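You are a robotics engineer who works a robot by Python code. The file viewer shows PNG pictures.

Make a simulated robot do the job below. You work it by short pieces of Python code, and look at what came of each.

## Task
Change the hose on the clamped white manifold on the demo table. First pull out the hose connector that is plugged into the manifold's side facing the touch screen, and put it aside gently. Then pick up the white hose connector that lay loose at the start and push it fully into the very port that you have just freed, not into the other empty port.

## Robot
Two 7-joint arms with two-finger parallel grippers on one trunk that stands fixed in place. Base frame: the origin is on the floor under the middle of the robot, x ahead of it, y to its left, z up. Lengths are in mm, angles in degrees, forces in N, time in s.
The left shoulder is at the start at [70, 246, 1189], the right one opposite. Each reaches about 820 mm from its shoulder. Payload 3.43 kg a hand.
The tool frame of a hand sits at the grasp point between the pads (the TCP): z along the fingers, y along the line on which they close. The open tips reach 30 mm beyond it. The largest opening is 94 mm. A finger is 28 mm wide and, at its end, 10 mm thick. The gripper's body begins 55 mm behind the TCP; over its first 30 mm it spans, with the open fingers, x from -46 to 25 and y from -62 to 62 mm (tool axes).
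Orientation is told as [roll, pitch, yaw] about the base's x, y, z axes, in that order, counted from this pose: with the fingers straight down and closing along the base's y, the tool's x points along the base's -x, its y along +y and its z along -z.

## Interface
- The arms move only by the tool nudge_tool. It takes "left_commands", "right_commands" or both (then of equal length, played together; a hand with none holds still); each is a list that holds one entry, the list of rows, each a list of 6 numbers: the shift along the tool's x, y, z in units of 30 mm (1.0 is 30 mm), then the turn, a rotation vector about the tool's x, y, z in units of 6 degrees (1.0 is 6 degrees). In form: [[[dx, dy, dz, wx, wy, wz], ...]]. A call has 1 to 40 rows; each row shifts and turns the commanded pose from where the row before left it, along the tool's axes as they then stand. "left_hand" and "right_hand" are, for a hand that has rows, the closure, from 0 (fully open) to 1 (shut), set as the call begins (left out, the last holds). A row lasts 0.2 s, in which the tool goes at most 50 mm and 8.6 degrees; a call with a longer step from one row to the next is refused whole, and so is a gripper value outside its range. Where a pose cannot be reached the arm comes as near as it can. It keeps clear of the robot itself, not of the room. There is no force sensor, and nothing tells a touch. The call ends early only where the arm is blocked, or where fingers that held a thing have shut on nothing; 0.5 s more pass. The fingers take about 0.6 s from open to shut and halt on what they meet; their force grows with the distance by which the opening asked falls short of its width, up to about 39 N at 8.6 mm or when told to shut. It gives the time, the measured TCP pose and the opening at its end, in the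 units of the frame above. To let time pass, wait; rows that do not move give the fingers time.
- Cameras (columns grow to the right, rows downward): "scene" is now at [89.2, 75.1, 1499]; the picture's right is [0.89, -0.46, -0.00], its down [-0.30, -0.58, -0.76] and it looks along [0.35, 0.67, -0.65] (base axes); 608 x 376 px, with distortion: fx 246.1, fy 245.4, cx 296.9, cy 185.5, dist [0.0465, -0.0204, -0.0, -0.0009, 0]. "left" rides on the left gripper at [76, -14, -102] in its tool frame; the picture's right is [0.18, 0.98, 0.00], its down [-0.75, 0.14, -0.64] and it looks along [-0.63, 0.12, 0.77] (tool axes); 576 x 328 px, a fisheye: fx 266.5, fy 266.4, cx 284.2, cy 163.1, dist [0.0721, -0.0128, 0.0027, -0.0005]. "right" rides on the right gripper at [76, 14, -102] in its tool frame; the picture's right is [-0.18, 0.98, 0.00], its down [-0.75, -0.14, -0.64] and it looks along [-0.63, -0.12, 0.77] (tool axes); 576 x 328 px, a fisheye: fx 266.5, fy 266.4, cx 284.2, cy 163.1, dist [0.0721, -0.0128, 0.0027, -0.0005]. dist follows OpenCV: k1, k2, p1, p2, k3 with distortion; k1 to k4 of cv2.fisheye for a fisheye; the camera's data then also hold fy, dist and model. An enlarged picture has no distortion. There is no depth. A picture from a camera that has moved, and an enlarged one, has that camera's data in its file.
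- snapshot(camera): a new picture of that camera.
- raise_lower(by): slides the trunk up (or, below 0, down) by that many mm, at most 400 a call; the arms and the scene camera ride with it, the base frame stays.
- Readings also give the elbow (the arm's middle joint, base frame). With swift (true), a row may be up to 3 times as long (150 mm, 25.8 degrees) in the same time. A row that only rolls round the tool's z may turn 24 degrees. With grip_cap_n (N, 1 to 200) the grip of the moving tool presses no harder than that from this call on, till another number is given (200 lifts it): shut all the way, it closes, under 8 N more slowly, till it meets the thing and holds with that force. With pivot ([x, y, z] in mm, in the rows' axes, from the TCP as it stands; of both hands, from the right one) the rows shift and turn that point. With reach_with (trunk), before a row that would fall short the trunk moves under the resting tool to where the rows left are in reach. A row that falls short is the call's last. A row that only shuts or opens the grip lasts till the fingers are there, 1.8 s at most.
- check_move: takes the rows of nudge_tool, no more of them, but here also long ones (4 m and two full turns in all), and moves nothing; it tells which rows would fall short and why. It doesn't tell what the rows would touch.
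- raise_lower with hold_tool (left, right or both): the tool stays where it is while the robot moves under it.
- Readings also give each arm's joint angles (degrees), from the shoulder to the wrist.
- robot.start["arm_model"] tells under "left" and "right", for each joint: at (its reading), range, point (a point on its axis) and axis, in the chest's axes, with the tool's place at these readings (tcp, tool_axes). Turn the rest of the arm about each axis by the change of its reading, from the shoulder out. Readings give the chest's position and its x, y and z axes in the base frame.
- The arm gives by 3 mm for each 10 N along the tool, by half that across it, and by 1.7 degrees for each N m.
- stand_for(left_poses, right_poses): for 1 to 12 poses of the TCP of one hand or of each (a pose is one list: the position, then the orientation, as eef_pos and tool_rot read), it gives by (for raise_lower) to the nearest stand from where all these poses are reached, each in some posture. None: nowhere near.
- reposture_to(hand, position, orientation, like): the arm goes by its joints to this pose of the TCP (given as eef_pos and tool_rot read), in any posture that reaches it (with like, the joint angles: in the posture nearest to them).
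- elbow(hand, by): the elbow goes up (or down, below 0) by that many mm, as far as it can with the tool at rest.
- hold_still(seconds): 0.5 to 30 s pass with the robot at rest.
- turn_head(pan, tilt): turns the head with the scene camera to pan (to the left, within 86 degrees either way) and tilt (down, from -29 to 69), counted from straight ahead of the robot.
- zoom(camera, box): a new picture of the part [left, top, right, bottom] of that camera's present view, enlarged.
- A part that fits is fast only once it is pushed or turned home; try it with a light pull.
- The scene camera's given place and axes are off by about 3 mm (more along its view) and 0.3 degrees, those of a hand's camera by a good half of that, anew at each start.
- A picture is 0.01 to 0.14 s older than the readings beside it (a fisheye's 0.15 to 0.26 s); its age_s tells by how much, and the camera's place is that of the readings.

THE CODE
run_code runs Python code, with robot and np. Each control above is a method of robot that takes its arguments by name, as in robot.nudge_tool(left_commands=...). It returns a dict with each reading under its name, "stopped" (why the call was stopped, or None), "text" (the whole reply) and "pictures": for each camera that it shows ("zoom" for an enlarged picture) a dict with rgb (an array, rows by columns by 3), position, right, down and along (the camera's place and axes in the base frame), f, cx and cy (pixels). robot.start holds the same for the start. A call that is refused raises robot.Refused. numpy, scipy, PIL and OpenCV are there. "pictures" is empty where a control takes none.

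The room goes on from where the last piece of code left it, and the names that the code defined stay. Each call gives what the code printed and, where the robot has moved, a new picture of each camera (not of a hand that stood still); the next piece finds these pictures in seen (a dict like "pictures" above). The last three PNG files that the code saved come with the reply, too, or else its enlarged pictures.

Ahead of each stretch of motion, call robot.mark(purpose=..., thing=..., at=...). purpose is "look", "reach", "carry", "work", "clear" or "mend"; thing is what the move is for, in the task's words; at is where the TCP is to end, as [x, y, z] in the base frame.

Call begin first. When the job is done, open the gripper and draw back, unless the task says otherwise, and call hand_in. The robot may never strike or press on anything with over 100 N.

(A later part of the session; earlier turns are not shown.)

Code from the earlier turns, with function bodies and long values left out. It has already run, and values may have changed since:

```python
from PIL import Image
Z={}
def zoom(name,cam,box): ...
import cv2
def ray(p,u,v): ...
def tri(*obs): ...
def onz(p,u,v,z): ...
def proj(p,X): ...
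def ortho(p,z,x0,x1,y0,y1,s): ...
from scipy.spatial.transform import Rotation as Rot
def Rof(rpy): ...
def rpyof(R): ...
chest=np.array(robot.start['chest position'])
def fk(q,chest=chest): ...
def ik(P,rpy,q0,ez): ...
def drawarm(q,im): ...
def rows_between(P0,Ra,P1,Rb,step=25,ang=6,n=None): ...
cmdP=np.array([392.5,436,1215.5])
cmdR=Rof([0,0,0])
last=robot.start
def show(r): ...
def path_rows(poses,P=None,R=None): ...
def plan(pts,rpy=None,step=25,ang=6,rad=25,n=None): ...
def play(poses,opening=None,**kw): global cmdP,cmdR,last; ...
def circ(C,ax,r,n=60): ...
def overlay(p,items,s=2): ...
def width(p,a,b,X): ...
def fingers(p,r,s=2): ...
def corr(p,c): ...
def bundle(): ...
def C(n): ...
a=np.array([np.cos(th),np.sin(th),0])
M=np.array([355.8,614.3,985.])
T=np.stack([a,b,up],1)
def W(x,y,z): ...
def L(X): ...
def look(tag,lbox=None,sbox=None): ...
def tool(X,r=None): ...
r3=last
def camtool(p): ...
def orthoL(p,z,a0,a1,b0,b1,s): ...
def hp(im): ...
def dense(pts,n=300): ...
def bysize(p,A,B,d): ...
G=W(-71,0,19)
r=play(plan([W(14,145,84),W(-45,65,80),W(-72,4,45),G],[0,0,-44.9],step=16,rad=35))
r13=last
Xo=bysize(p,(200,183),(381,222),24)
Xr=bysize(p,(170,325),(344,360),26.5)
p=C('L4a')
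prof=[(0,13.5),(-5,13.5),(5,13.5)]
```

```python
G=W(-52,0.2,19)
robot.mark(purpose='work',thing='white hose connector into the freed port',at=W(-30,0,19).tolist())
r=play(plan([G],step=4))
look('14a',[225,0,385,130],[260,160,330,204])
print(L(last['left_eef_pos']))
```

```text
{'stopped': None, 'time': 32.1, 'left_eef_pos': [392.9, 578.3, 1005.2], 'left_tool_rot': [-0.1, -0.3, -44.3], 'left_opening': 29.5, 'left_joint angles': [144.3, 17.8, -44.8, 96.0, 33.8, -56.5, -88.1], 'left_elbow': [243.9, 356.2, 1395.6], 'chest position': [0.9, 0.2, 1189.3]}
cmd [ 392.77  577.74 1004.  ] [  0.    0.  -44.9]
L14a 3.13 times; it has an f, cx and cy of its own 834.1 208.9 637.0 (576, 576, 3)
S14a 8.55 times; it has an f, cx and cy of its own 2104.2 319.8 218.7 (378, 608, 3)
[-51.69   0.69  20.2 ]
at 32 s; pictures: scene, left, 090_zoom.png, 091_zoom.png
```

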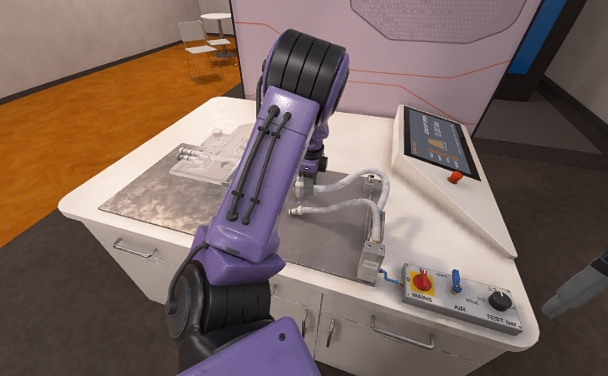

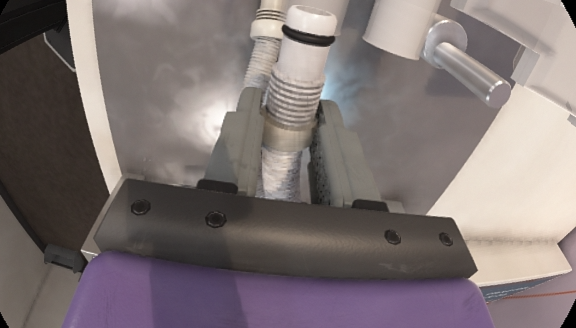

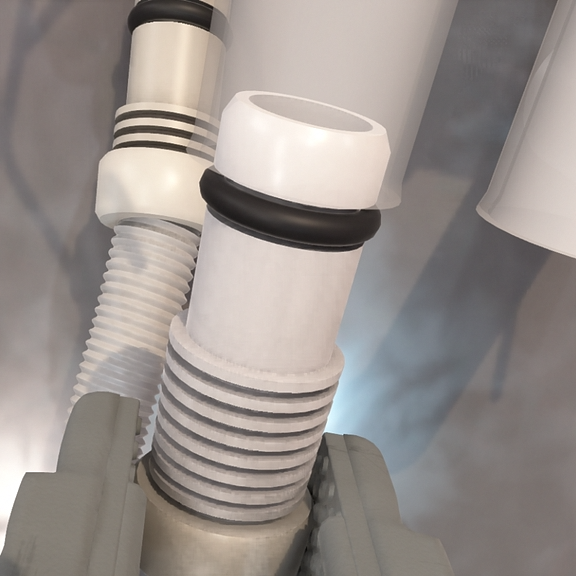

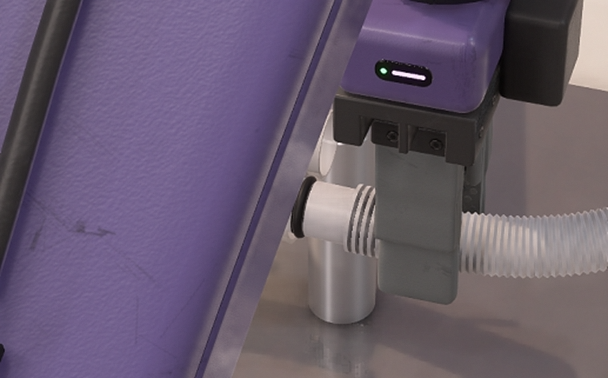

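```python
G=W(-26,0.2,18.7)
r=play(plan([G],step=4))
look('15a',[225,0,385,130],[260,160,330,204])
print(L(last['left_eef_pos']))
```

```text
{'stopped': None, 'time': 34.1, 'left_eef_pos': [385.3, 587.8, 1005.0], 'left_tool_rot': [0.0, -1.1, -44.6], 'left_opening': 29.5, 'left_joint angles': [145.9, 20.4, -46.5, 95.6, 33.2, -56.6, -90.4], 'left_elbow': [236.3, 366.4, 1397.0], 'chest position': [3.0, -3.6, 1189.5]}
cmd [ 374.36  596.09 1003.7 ] [  0.    0.  -44.9]
L15a 3.13 times; it has an f, cx and cy of its own 834.1 208.9 637.0 (576, 576, 3)
S15a 8.55 times; it has an f, cx and cy of its own 2104.2 319.8 218.7 (378, 608, 3)
[-39.6    2.05  20.  ]
at 34 s; pictures: scene, right, left, 094_zoom.png, 095_zoom.png
```

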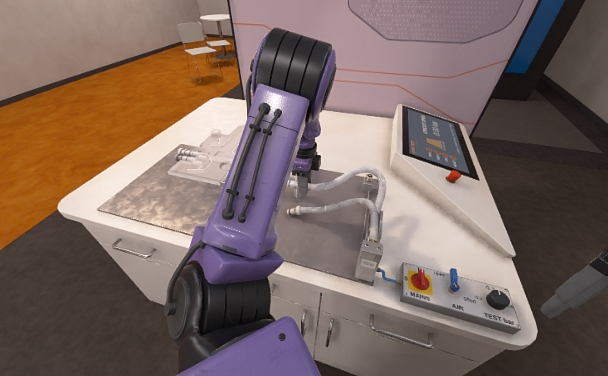

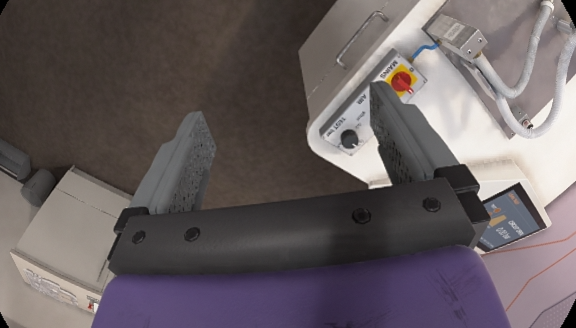

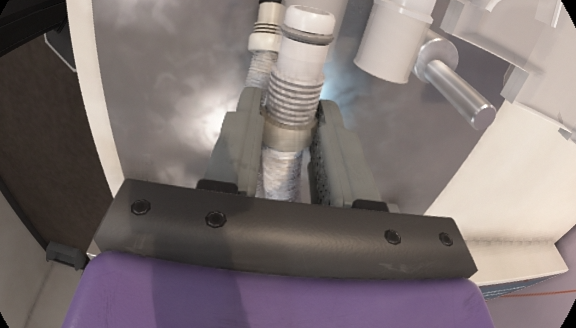

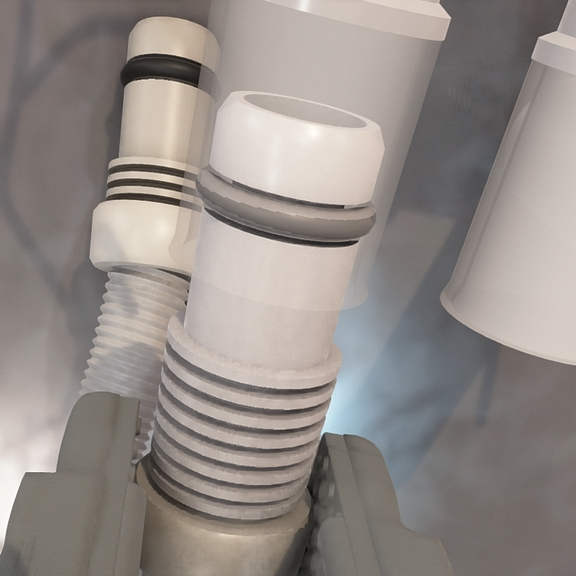

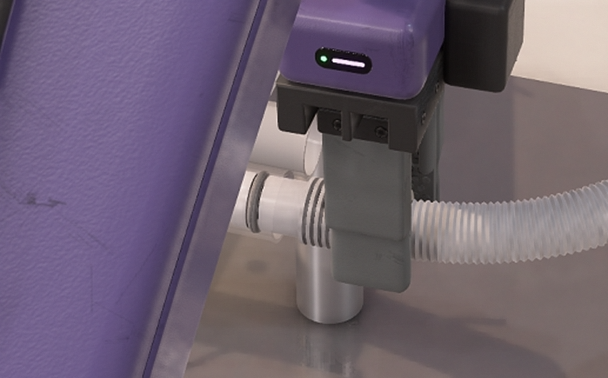

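```python
r15=last
def load(r,cmd):
    cp=np.array(r['chest position']);CA=np.array(r['chest axes']).T
    p,R,_=fk(np.array(r['left_joint angles']),chest=np.zeros(3))
    print('cmd',L(cmd),'read',L(r['left_eef_pos']),'fk rigid',L(p+chest),'fk w chest',L(CA@p+cp),'right',T.T@(np.array(r['right_eef_pos'])-robot.start['right_eef_pos']),'toolx',np.degrees(T.T@Rof(r['left_tool_rot'])[:,0]))
load(r3,W(-19.5,1,19));load(r13,W(-71,0,19));load(r15,cmdP);print(last['text'])
p=C('L15a')
print('oring',L(onz(p,286,200,985)),L(bysize(p,(196,181),(377,218),24)),'rib',L(onz(p,254,341,985)),'tip',L(onz(p,306,113,985)),'port edge',L(onz(p,367,298,985)),'p2 edge',L(onz(p,440,297,985)))
p=C('L14a')
print('oring',L(onz(p,290.5,202.5,985)),'port edge',L(onz(p,402,202,985)),'p2 edge',L(onz(p,476,208,985)))
zoom('S15b','scene',[280,172,316,196]);zoom('L15c','left',[260,0,360,100])
```

```text
cmd [-19.5   1.   19. ] read [-18.6    1.88  18.  ] fk rigid [-19.13  -0.5   19.36] fk w chest [-19.08  -0.58  19.  ] right [ 0.07  0.07 -0.1 ] toolx [57.3 -0.  -0.1]
cmd [-71.   0.  19.] read [-70.71   0.44  18.4 ] fk rigid [-70.93  -0.94  18.65] fk w chest [-71.34  -0.03  19.17] right [ 0.85  1.84 -0.4 ] toolx [57.29 -0.4   0.  ]
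cmd [-26.    0.2  18.7] read [-39.6    2.05  20.  ] fk rigid [-33.8   -0.01  18.83] fk w chest [-38.84   0.62  20.19] right [-5.52  0.41 -0.9 ] toolx [57.28 -0.3  -1.1 ]
time: 34.1
left_eef_pos: [385.3, 587.8, 1005.0]
left_tool_rot: [0.0, -1.1, -44.6]
left_opening: 29.5
left_joint angles: [145.9, 20.4, -46.5, 95.6, 33.2, -56.6, -90.4]
left_elbow: [236.3, 366.4, 1397.0]
right_eef_pos: [362.7, 2.8, 1276.6]
right_tool_rot: [0.3, 0.3, -0.1]
right_opening: 93.6
right_joint angles: [125.9, 17.5, 98.9, 92.9, 77.1, 133.8, -146.2]
right_elbow: [300.3, -304.8, 1359.7]
left joints allow a turn about the tool's z of: [110.0, -280.0]
trunk travel left (down, up): [-769.0, 71.0]
chest position: [3.0, -3.6, 1189.5]
chest axes: [[1.0, -0.0019, -0.0034], [0.0019, 1.0, 0.0033], [0.0033, -0.0033, 1.0]]
head pan, tilt: [62.5, 40.8]
oring [9.75 1.19 0.  ] [9.99 1.16 0.73] rib [-9.42  1.3   0.  ] tip [19.74  1.16  0.  ] port edge [-0.33 15.59  0.  ] p2 edge [ 1.78 25.65  0.  ]
oring [-0.56  1.02  0.  ] port edge [ 2.27 15.29  0.  ] p2 edge [ 3.44 25.04  0.  ]
S15b 15.51 times; it has an f, cx and cy of its own 3816.2 287.3 211.7 (378, 608, 3)
L15c 4.73 times; it has an f, cx and cy of its own 1259.5 147.3 879.4 (576, 576, 3)
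at 34 s; pictures: 097_zoom.png, 098_zoom.png
```

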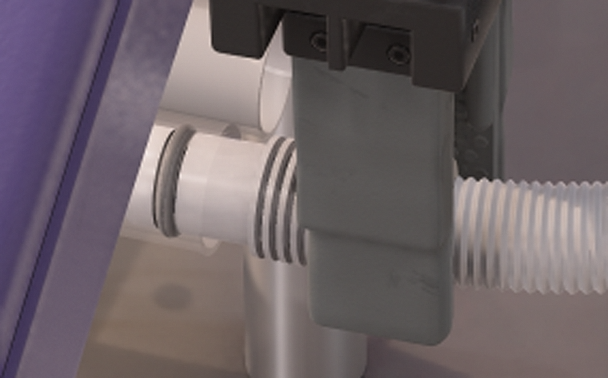

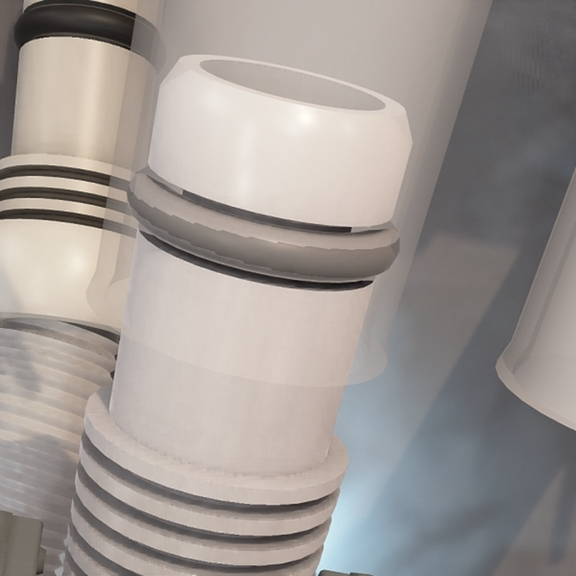

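```python
G=W(-21,0,18.0)
Rn=Rof([0,0,-44.9])@Rot.from_rotvec([0,np.radians(0.8),0]).as_matrix();print(np.degrees(T.T@Rn[:,0]))
r=play(plan([G],Rn,step=2.5))
look('16a',[225,0,385,130],[280,172,316,196])
load(last,cmdP)
```

```text
[57.29 -0.    0.8 ]
{'stopped': None, 'time': 35.4, 'left_eef_pos': [378.4, 592.8, 1003.7], 'left_tool_rot': [0.3, -0.1, -44.5], 'left_opening': 29.5, 'left_joint angles': [145.7, 20.0, -47.1, 96.0, 32.5, -55.8, -90.7], 'left_elbow': [235.7, 364.8, 1398.1], 'chest position': [3.7, -2.4, 1190.0]}
cmd [ 370.68  599.48 1003.  ] [  0.    0.8 -44.9]
L16a 3.13 times; it has an f, cx and cy of its own 834.1 208.9 637.0 (576, 576, 3)
S16a 15.51 times; it has an f, cx and cy of its own 3816.2 287.3 211.7 (378, 608, 3)
cmd [-21.  -0.  18.] read [-31.18   0.72  18.7 ] fk rigid [-27.53  -0.5   18.74] fk w chest [-30.84   1.14  20.55] right [-3.89  0.63 -0.4 ] toolx [57.29 -0.4  -0.1 ]
at 35 s; pictures: scene, left, 100_zoom.png, 101_zoom.png
```

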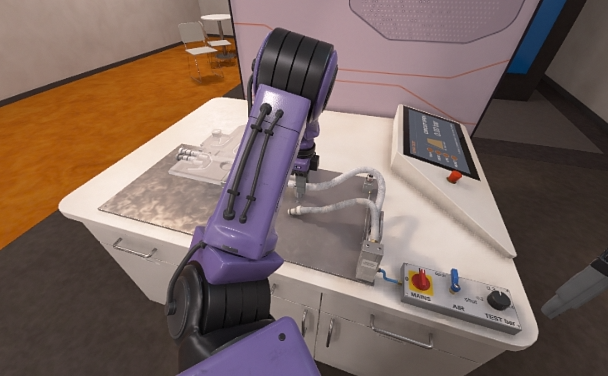

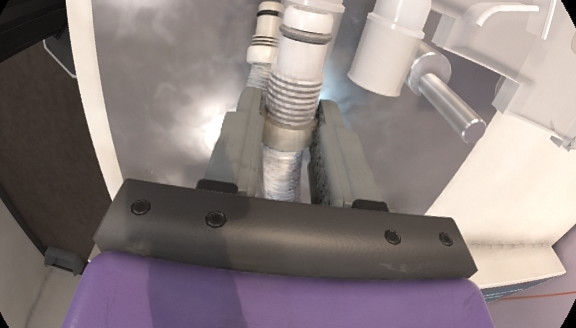

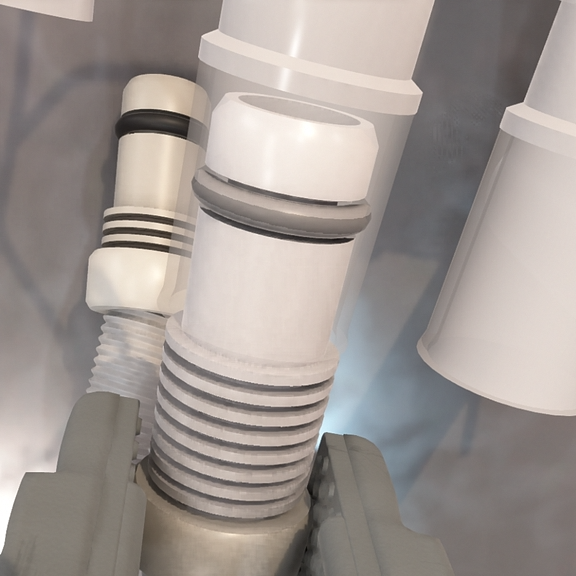

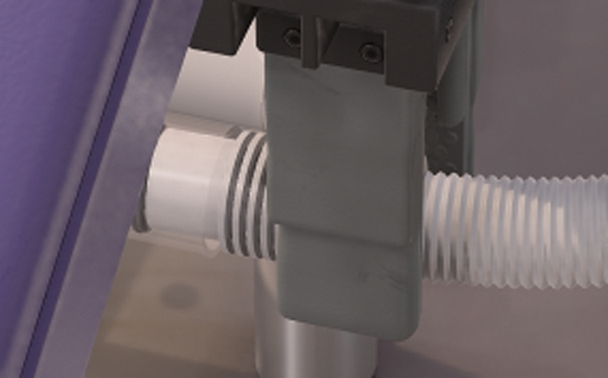

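```python
def depthcmp(n):
    ims=[orthoL(C(k),985,-12,42,-20,20,14) for k in ('L2a',n)]
    im=np.hstack(ims)
    for k in range(-10,41,5):
        y=int((42-k)*14);cv2.line(im,(540,y),(580,y),(255,0,0));cv2.putText(im,str(k),(550,y-2),0,.4,(255,0,0))
    Image.fromarray(im).save('o1.png')
zoom('L16c','left',[255,0,360,105]);depthcmp('L16c')
```

```text
L16c 4.53 times; it has an f, cx and cy of its own 1207.5 165.8 843.1 (576, 576, 3)
at 35 s; pictures: o1.png
```

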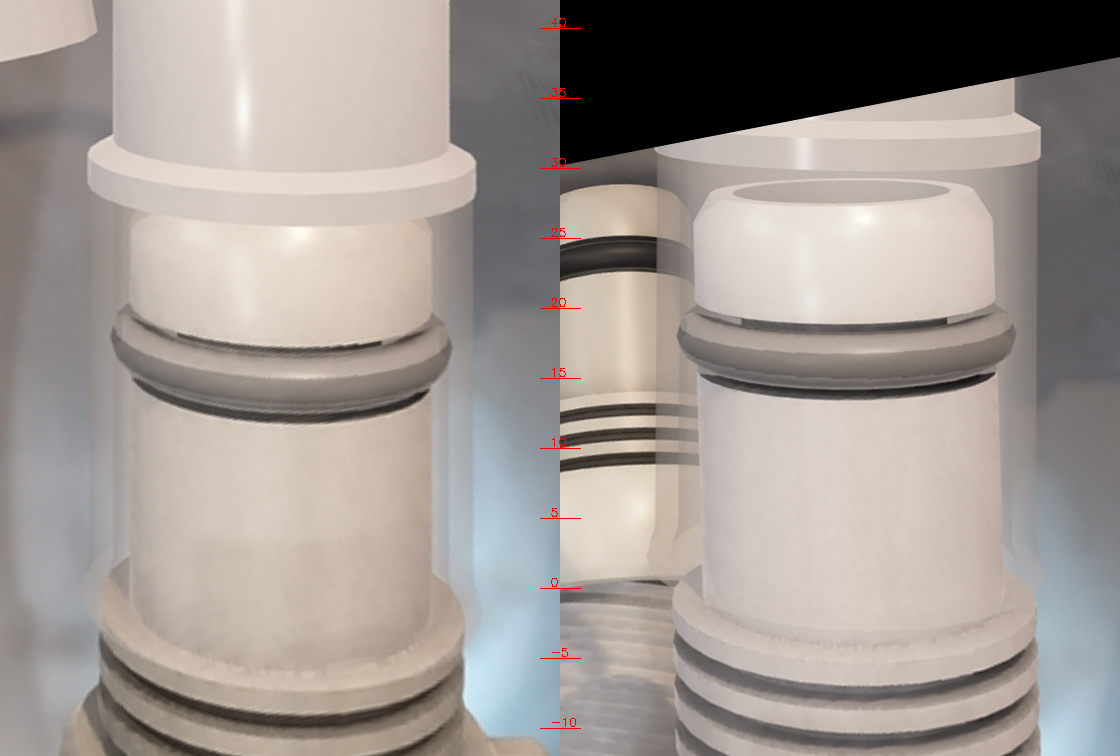

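```python
G=W(-16.5,-0.8,17.8)
r=play(plan([G],step=2.5))
look('17a',[255,0,360,105],[280,172,316,196])
load(last,cmdP);depthcmp('L17a');Image.fromarray(Z['S17a']['rgb']).save('o2.png')
```

```text
{'stopped': None, 'time': 36.1, 'left_eef_pos': [375.6, 594.7, 1005.9], 'left_tool_rot': [0.2, -0.1, -44.7], 'left_opening': 29.5, 'left_joint angles': [145.9, 20.3, -47.3, 96.0, 32.4, -55.9, -91.0], 'left_elbow': [234.5, 369.3, 1397.2], 'chest position': [3.7, -2.5, 1189.9]}
cmd [ 366.92  602.09 1002.8 ] [  0.    0.8 -44.9]
L17a 4.53 times; it has an f, cx and cy of its own 1207.5 165.8 843.1 (576, 576, 3)
S17a 15.51 times; it has an f, cx and cy of its own 3816.2 287.3 211.7 (378, 608, 3)
cmd [-16.5  -0.8  17.8] read [-27.86   0.09  20.9 ] fk rigid [-25.31  -1.06  18.56] fk w chest [-29.29   0.64  20.25] right [-3.96  0.56 -0.4 ] toolx [57.3 -0.2 -0.1]
at 36 s; pictures: scene, o1.png, o2.png
```

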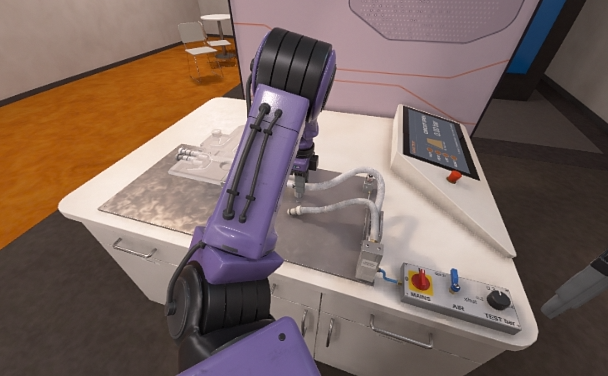

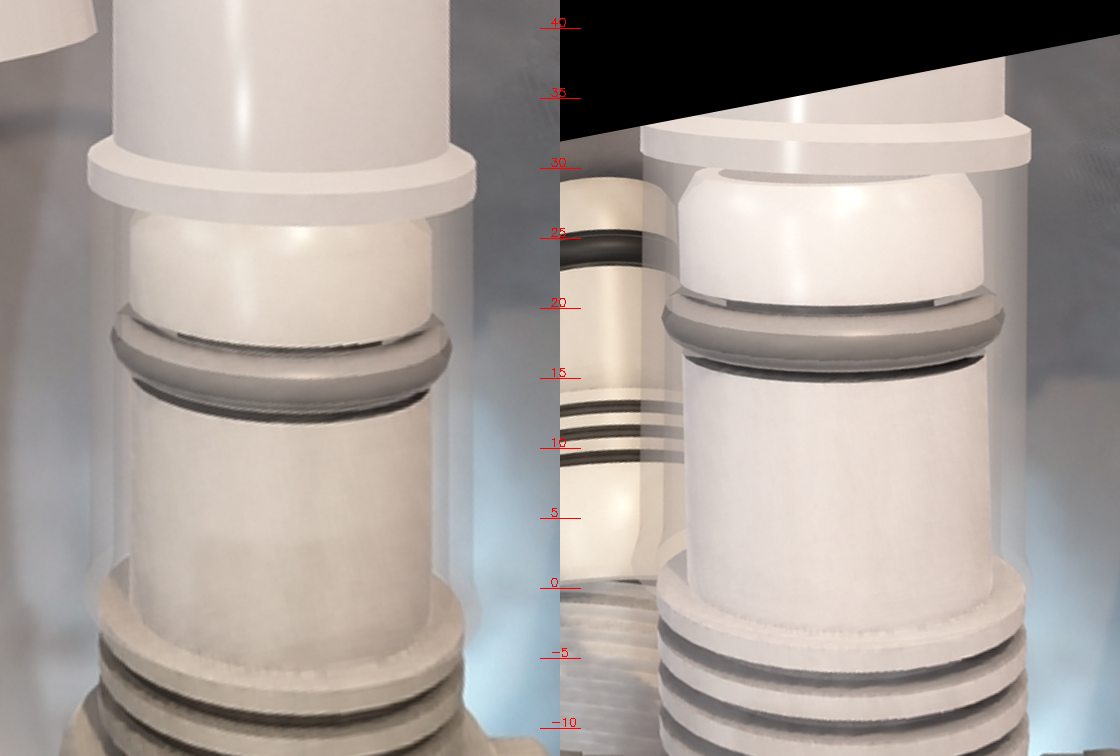

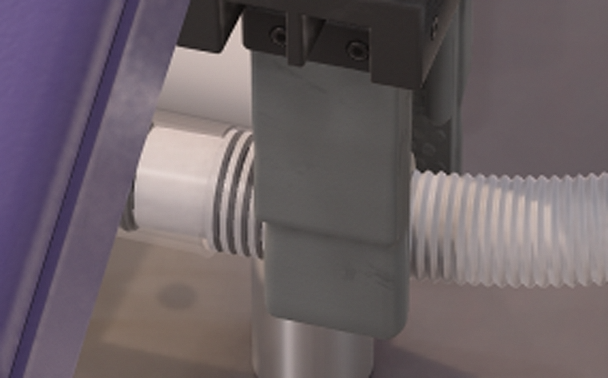

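```python
G=W(-14.5,-1.0,17.8)
r=play(plan([G],step=2.5))
look('18a',[255,0,360,105],[280,172,316,196])
load(last,cmdP);depthcmp('L18a')
Image.fromarray(np.hstack([Z['L17a']['rgb'],Z['L18a']['rgb']])).save('o2.png')
def shift(n0,n1,box):
    x0,y0,x1,y1=box;g0=cv2.cvtColor(Z[n0]['rgb'],cv2.COLOR_RGB2GRAY);g1=cv2.cvtColor(Z[n1]['rgb'],cv2.COLOR_RGB2GRAY)
    m=cv2.matchTemplate(g1,g0[y0:y1,x0:x1],cv2.TM_CCOEFF_NORMED);_,v,_,l=cv2.minMaxLoc(m);return l[0]-x0,l[1]-y0,round(v,2)
print('flange',shift('L17a','L18a',(400,50,500,150)),'oring',shift('L17a','L18a',(170,170,390,270)))
```

```text
{'stopped': None, 'time': 36.8, 'left_eef_pos': [375.4, 594.7, 1006.0], 'left_tool_rot': [0.1, -0.2, -44.8], 'left_opening': 29.5, 'left_joint angles': [146.1, 20.6, -47.4, 95.9, 32.3, -56.0, -91.3], 'left_elbow': [236.0, 368.1, 1399.1], 'chest position': [4.1, -3.4, 1190.2]}
cmd [ 365.37  603.36 1002.8 ] [  0.    0.8 -44.9]
L18a 4.53 times; it has an f, cx and cy of its own 1207.5 165.8 843.1 (576, 576, 3)
S18a 15.51 times; it has an f, cx and cy of its own 3816.2 287.3 211.7 (378, 608, 3)
cmd [-14.5  -1.   17.8] read [-27.72  -0.05  21.  ] fk rigid [-23.97  -0.94  18.68] fk w chest [-28.84   0.43  20.77] right [-5.16  1.19 -1.1 ] toolx [57.3 -0.1 -0.2]
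flange (-3, 7, 0.99) oring (0, 0, 1.0)
at 37 s; pictures: scene, o1.png, o2.png
```

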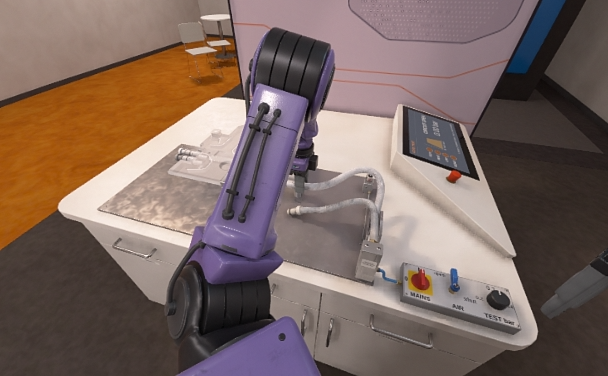

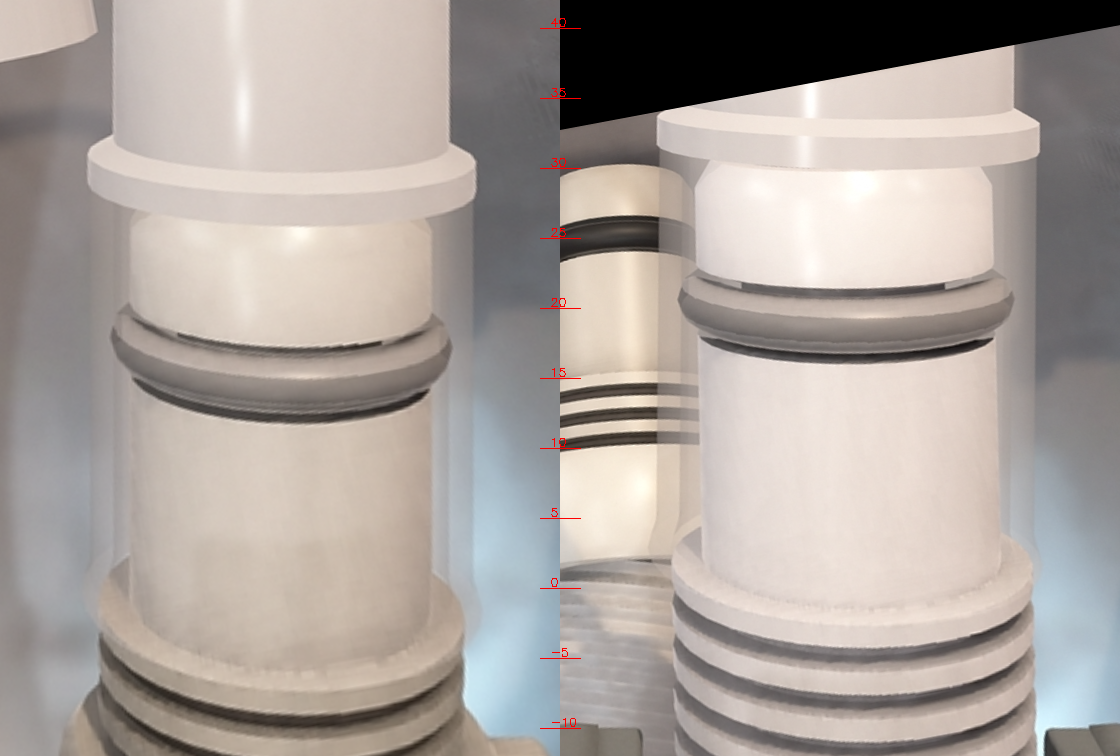

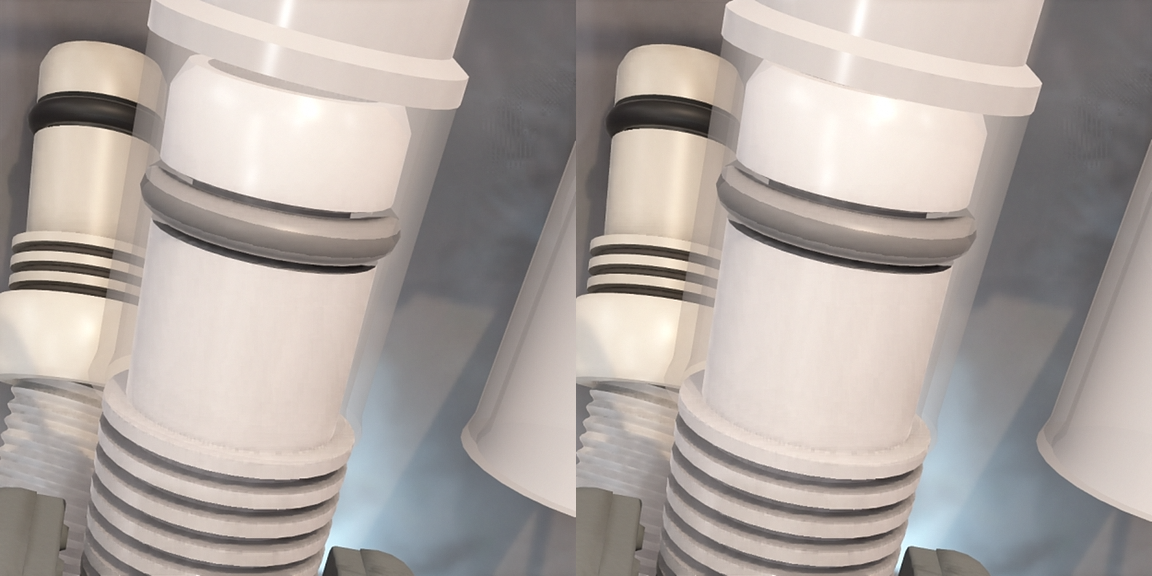

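```python
G=W(-32,-0.3,19)
robot.mark(purpose='work',thing='light pull on the white hose connector',at=G.tolist())
r=play(plan([G],[0,0,-44.9],step=5))
look('19a',[255,0,360,105],[280,172,316,196])
load(last,cmdP);depthcmp('L19a');Image.fromarray(Z['S19a']['rgb']).save('o2.png')
print('flange',shift('L18a','L19a',(400,50,500,150)),'oring',shift('L18a','L19a',(170,170,390,270)))
```

```text
{'stopped': None, 'time': 38.1, 'left_eef_pos': [375.6, 594.7, 1005.7], 'left_tool_rot': [0.0, 0.1, -44.6], 'left_opening': 29.5, 'left_joint angles': [144.9, 18.9, -47.1, 95.9, 33.6, -56.5, -90.7], 'left_elbow': [238.7, 362.0, 1393.6], 'chest position': [-0.5, 1.3, 1189.0]}
cmd [ 378.26  591.5  1004.  ] [  0.    0.  -44.9]
L19a 4.53 times; it has an f, cx and cy of its own 1207.5 165.8 843.1 (576, 576, 3)
S19a 15.51 times; it has an f, cx and cy of its own 3816.2 287.3 211.7 (378, 608, 3)
cmd [-32.   -0.3  19. ] read [-27.86   0.09  20.7 ] fk rigid [-31.42  -0.53  20.39] fk w chest [-28.48   0.39  20.28] right [ 2.12  0.57 -0.7 ] toolx [57.29 -0.3   0.1 ]
flange (0, 1, 1.0) oring (0, 0, 1.0)
at 38 s; pictures: scene, right, o1.png, o2.png
```

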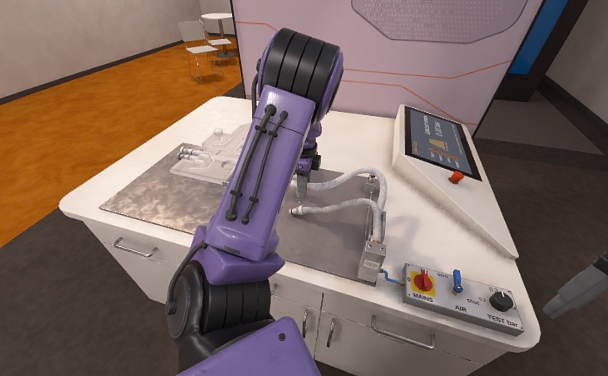

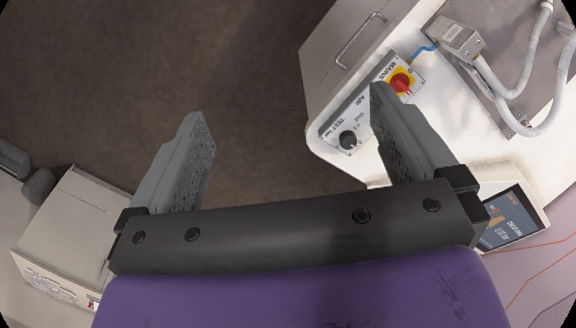

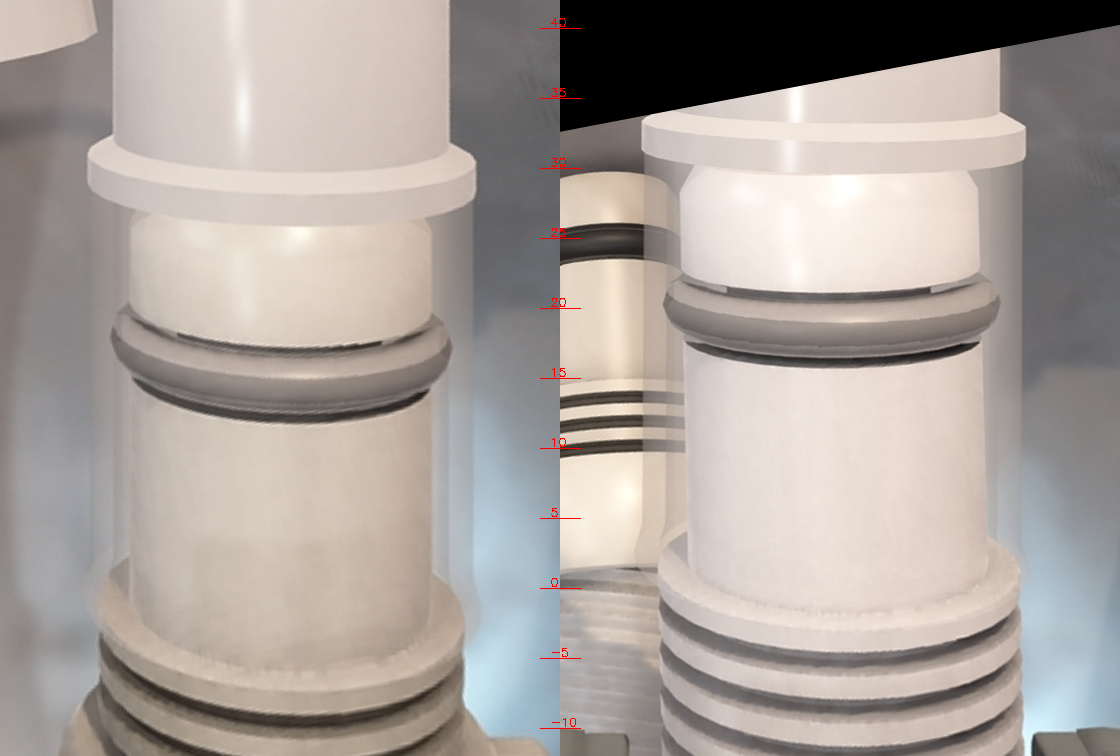

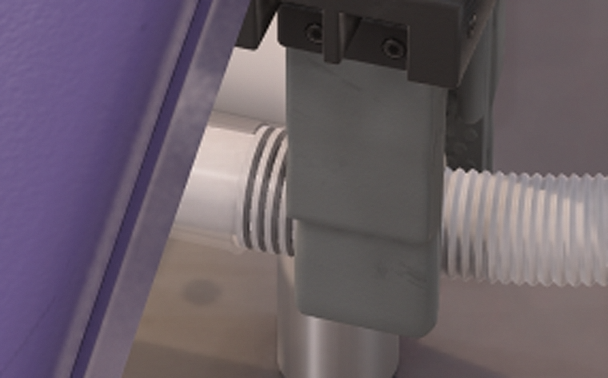

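```python
G=W(-5,0,140)
robot.mark(purpose='clear',thing='white hose connector',at=G.tolist())
r=play([(W(-30,0,19),cmdR)],opening=66)
r=play(plan([W(-30,0,70),G],step=25))
look('20a',[255,0,365,90],[260,160,330,204]);zoom('S20b','scene',[270,90,540,345])
```

```text
{'stopped': None, 'time': 39.2, 'left_eef_pos': [377.7, 592.9, 1004.3], 'left_tool_rot': [0.2, 0.3, -44.6], 'left_opening': 65.4, 'left_joint angles': [145.0, 19.0, -47.3, 96.0, 33.6, -56.4, -90.8], 'left_elbow': [241.0, 363.0, 1394.3], 'chest position': [0.1, -0.8, 1189.5]}
cmd [ 377.05  593.12 1004.  ] [  0.    0.  -44.9]
{'stopped': None, 'time': 41.0, 'left_eef_pos': [360.9, 611.3, 1124.3], 'left_tool_rot': [0.1, 0.2, -44.7], 'left_opening': 65.4, 'left_joint angles': [155.7, 14.0, -54.4, 90.6, 34.4, -76.0, -83.7], 'left_elbow': [198.6, 340.1, 1431.9], 'chest position': [0.0, -0.5, 1189.8]}
cmd [ 359.34  610.77 1125.  ] [  0.    0.  -44.9]
L20a 4.61 times; it has an f, cx and cy of its own 1227.6 150.0 890.0 (576, 576, 3)
S20a 8.55 times; it has an f, cx and cy of its own 2104.2 319.8 218.7 (378, 608, 3)
S20b 1.50 times; it has an f, cx and cy of its own 368.0 146.3 142.1 (378, 608, 3)
at 41 s; pictures: scene, left, 118_zoom.png, 119_zoom.png, 120_zoom.png
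```

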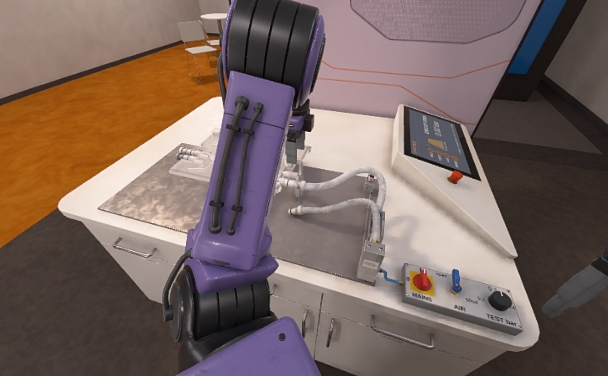

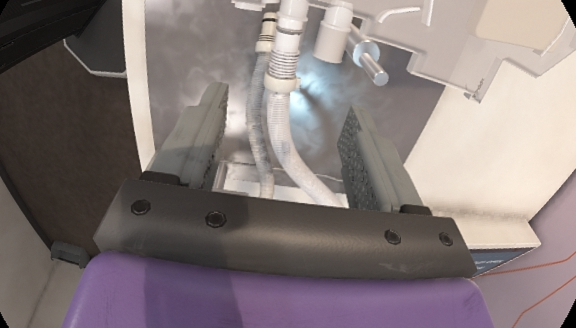

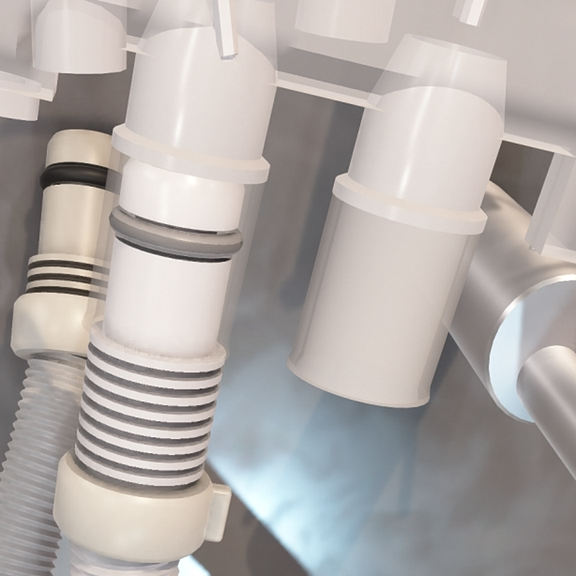

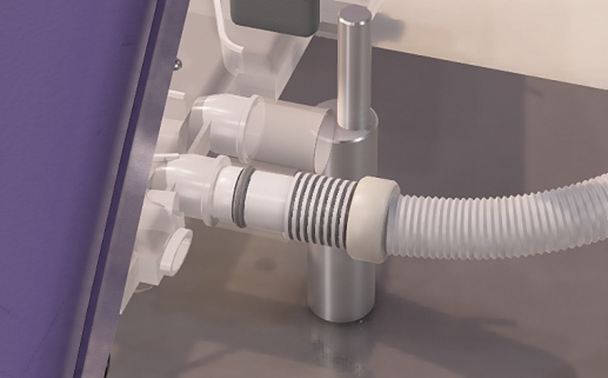

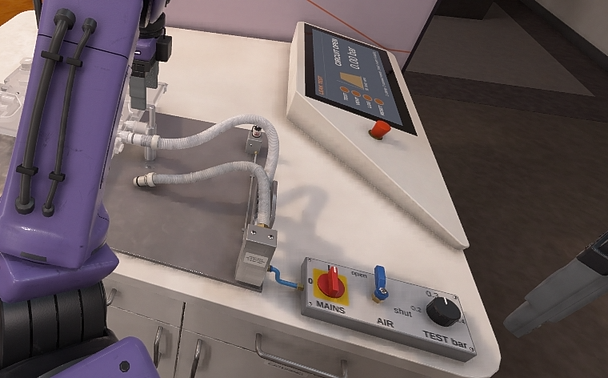

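Request:
hand_in()

```text
Handed in.
```

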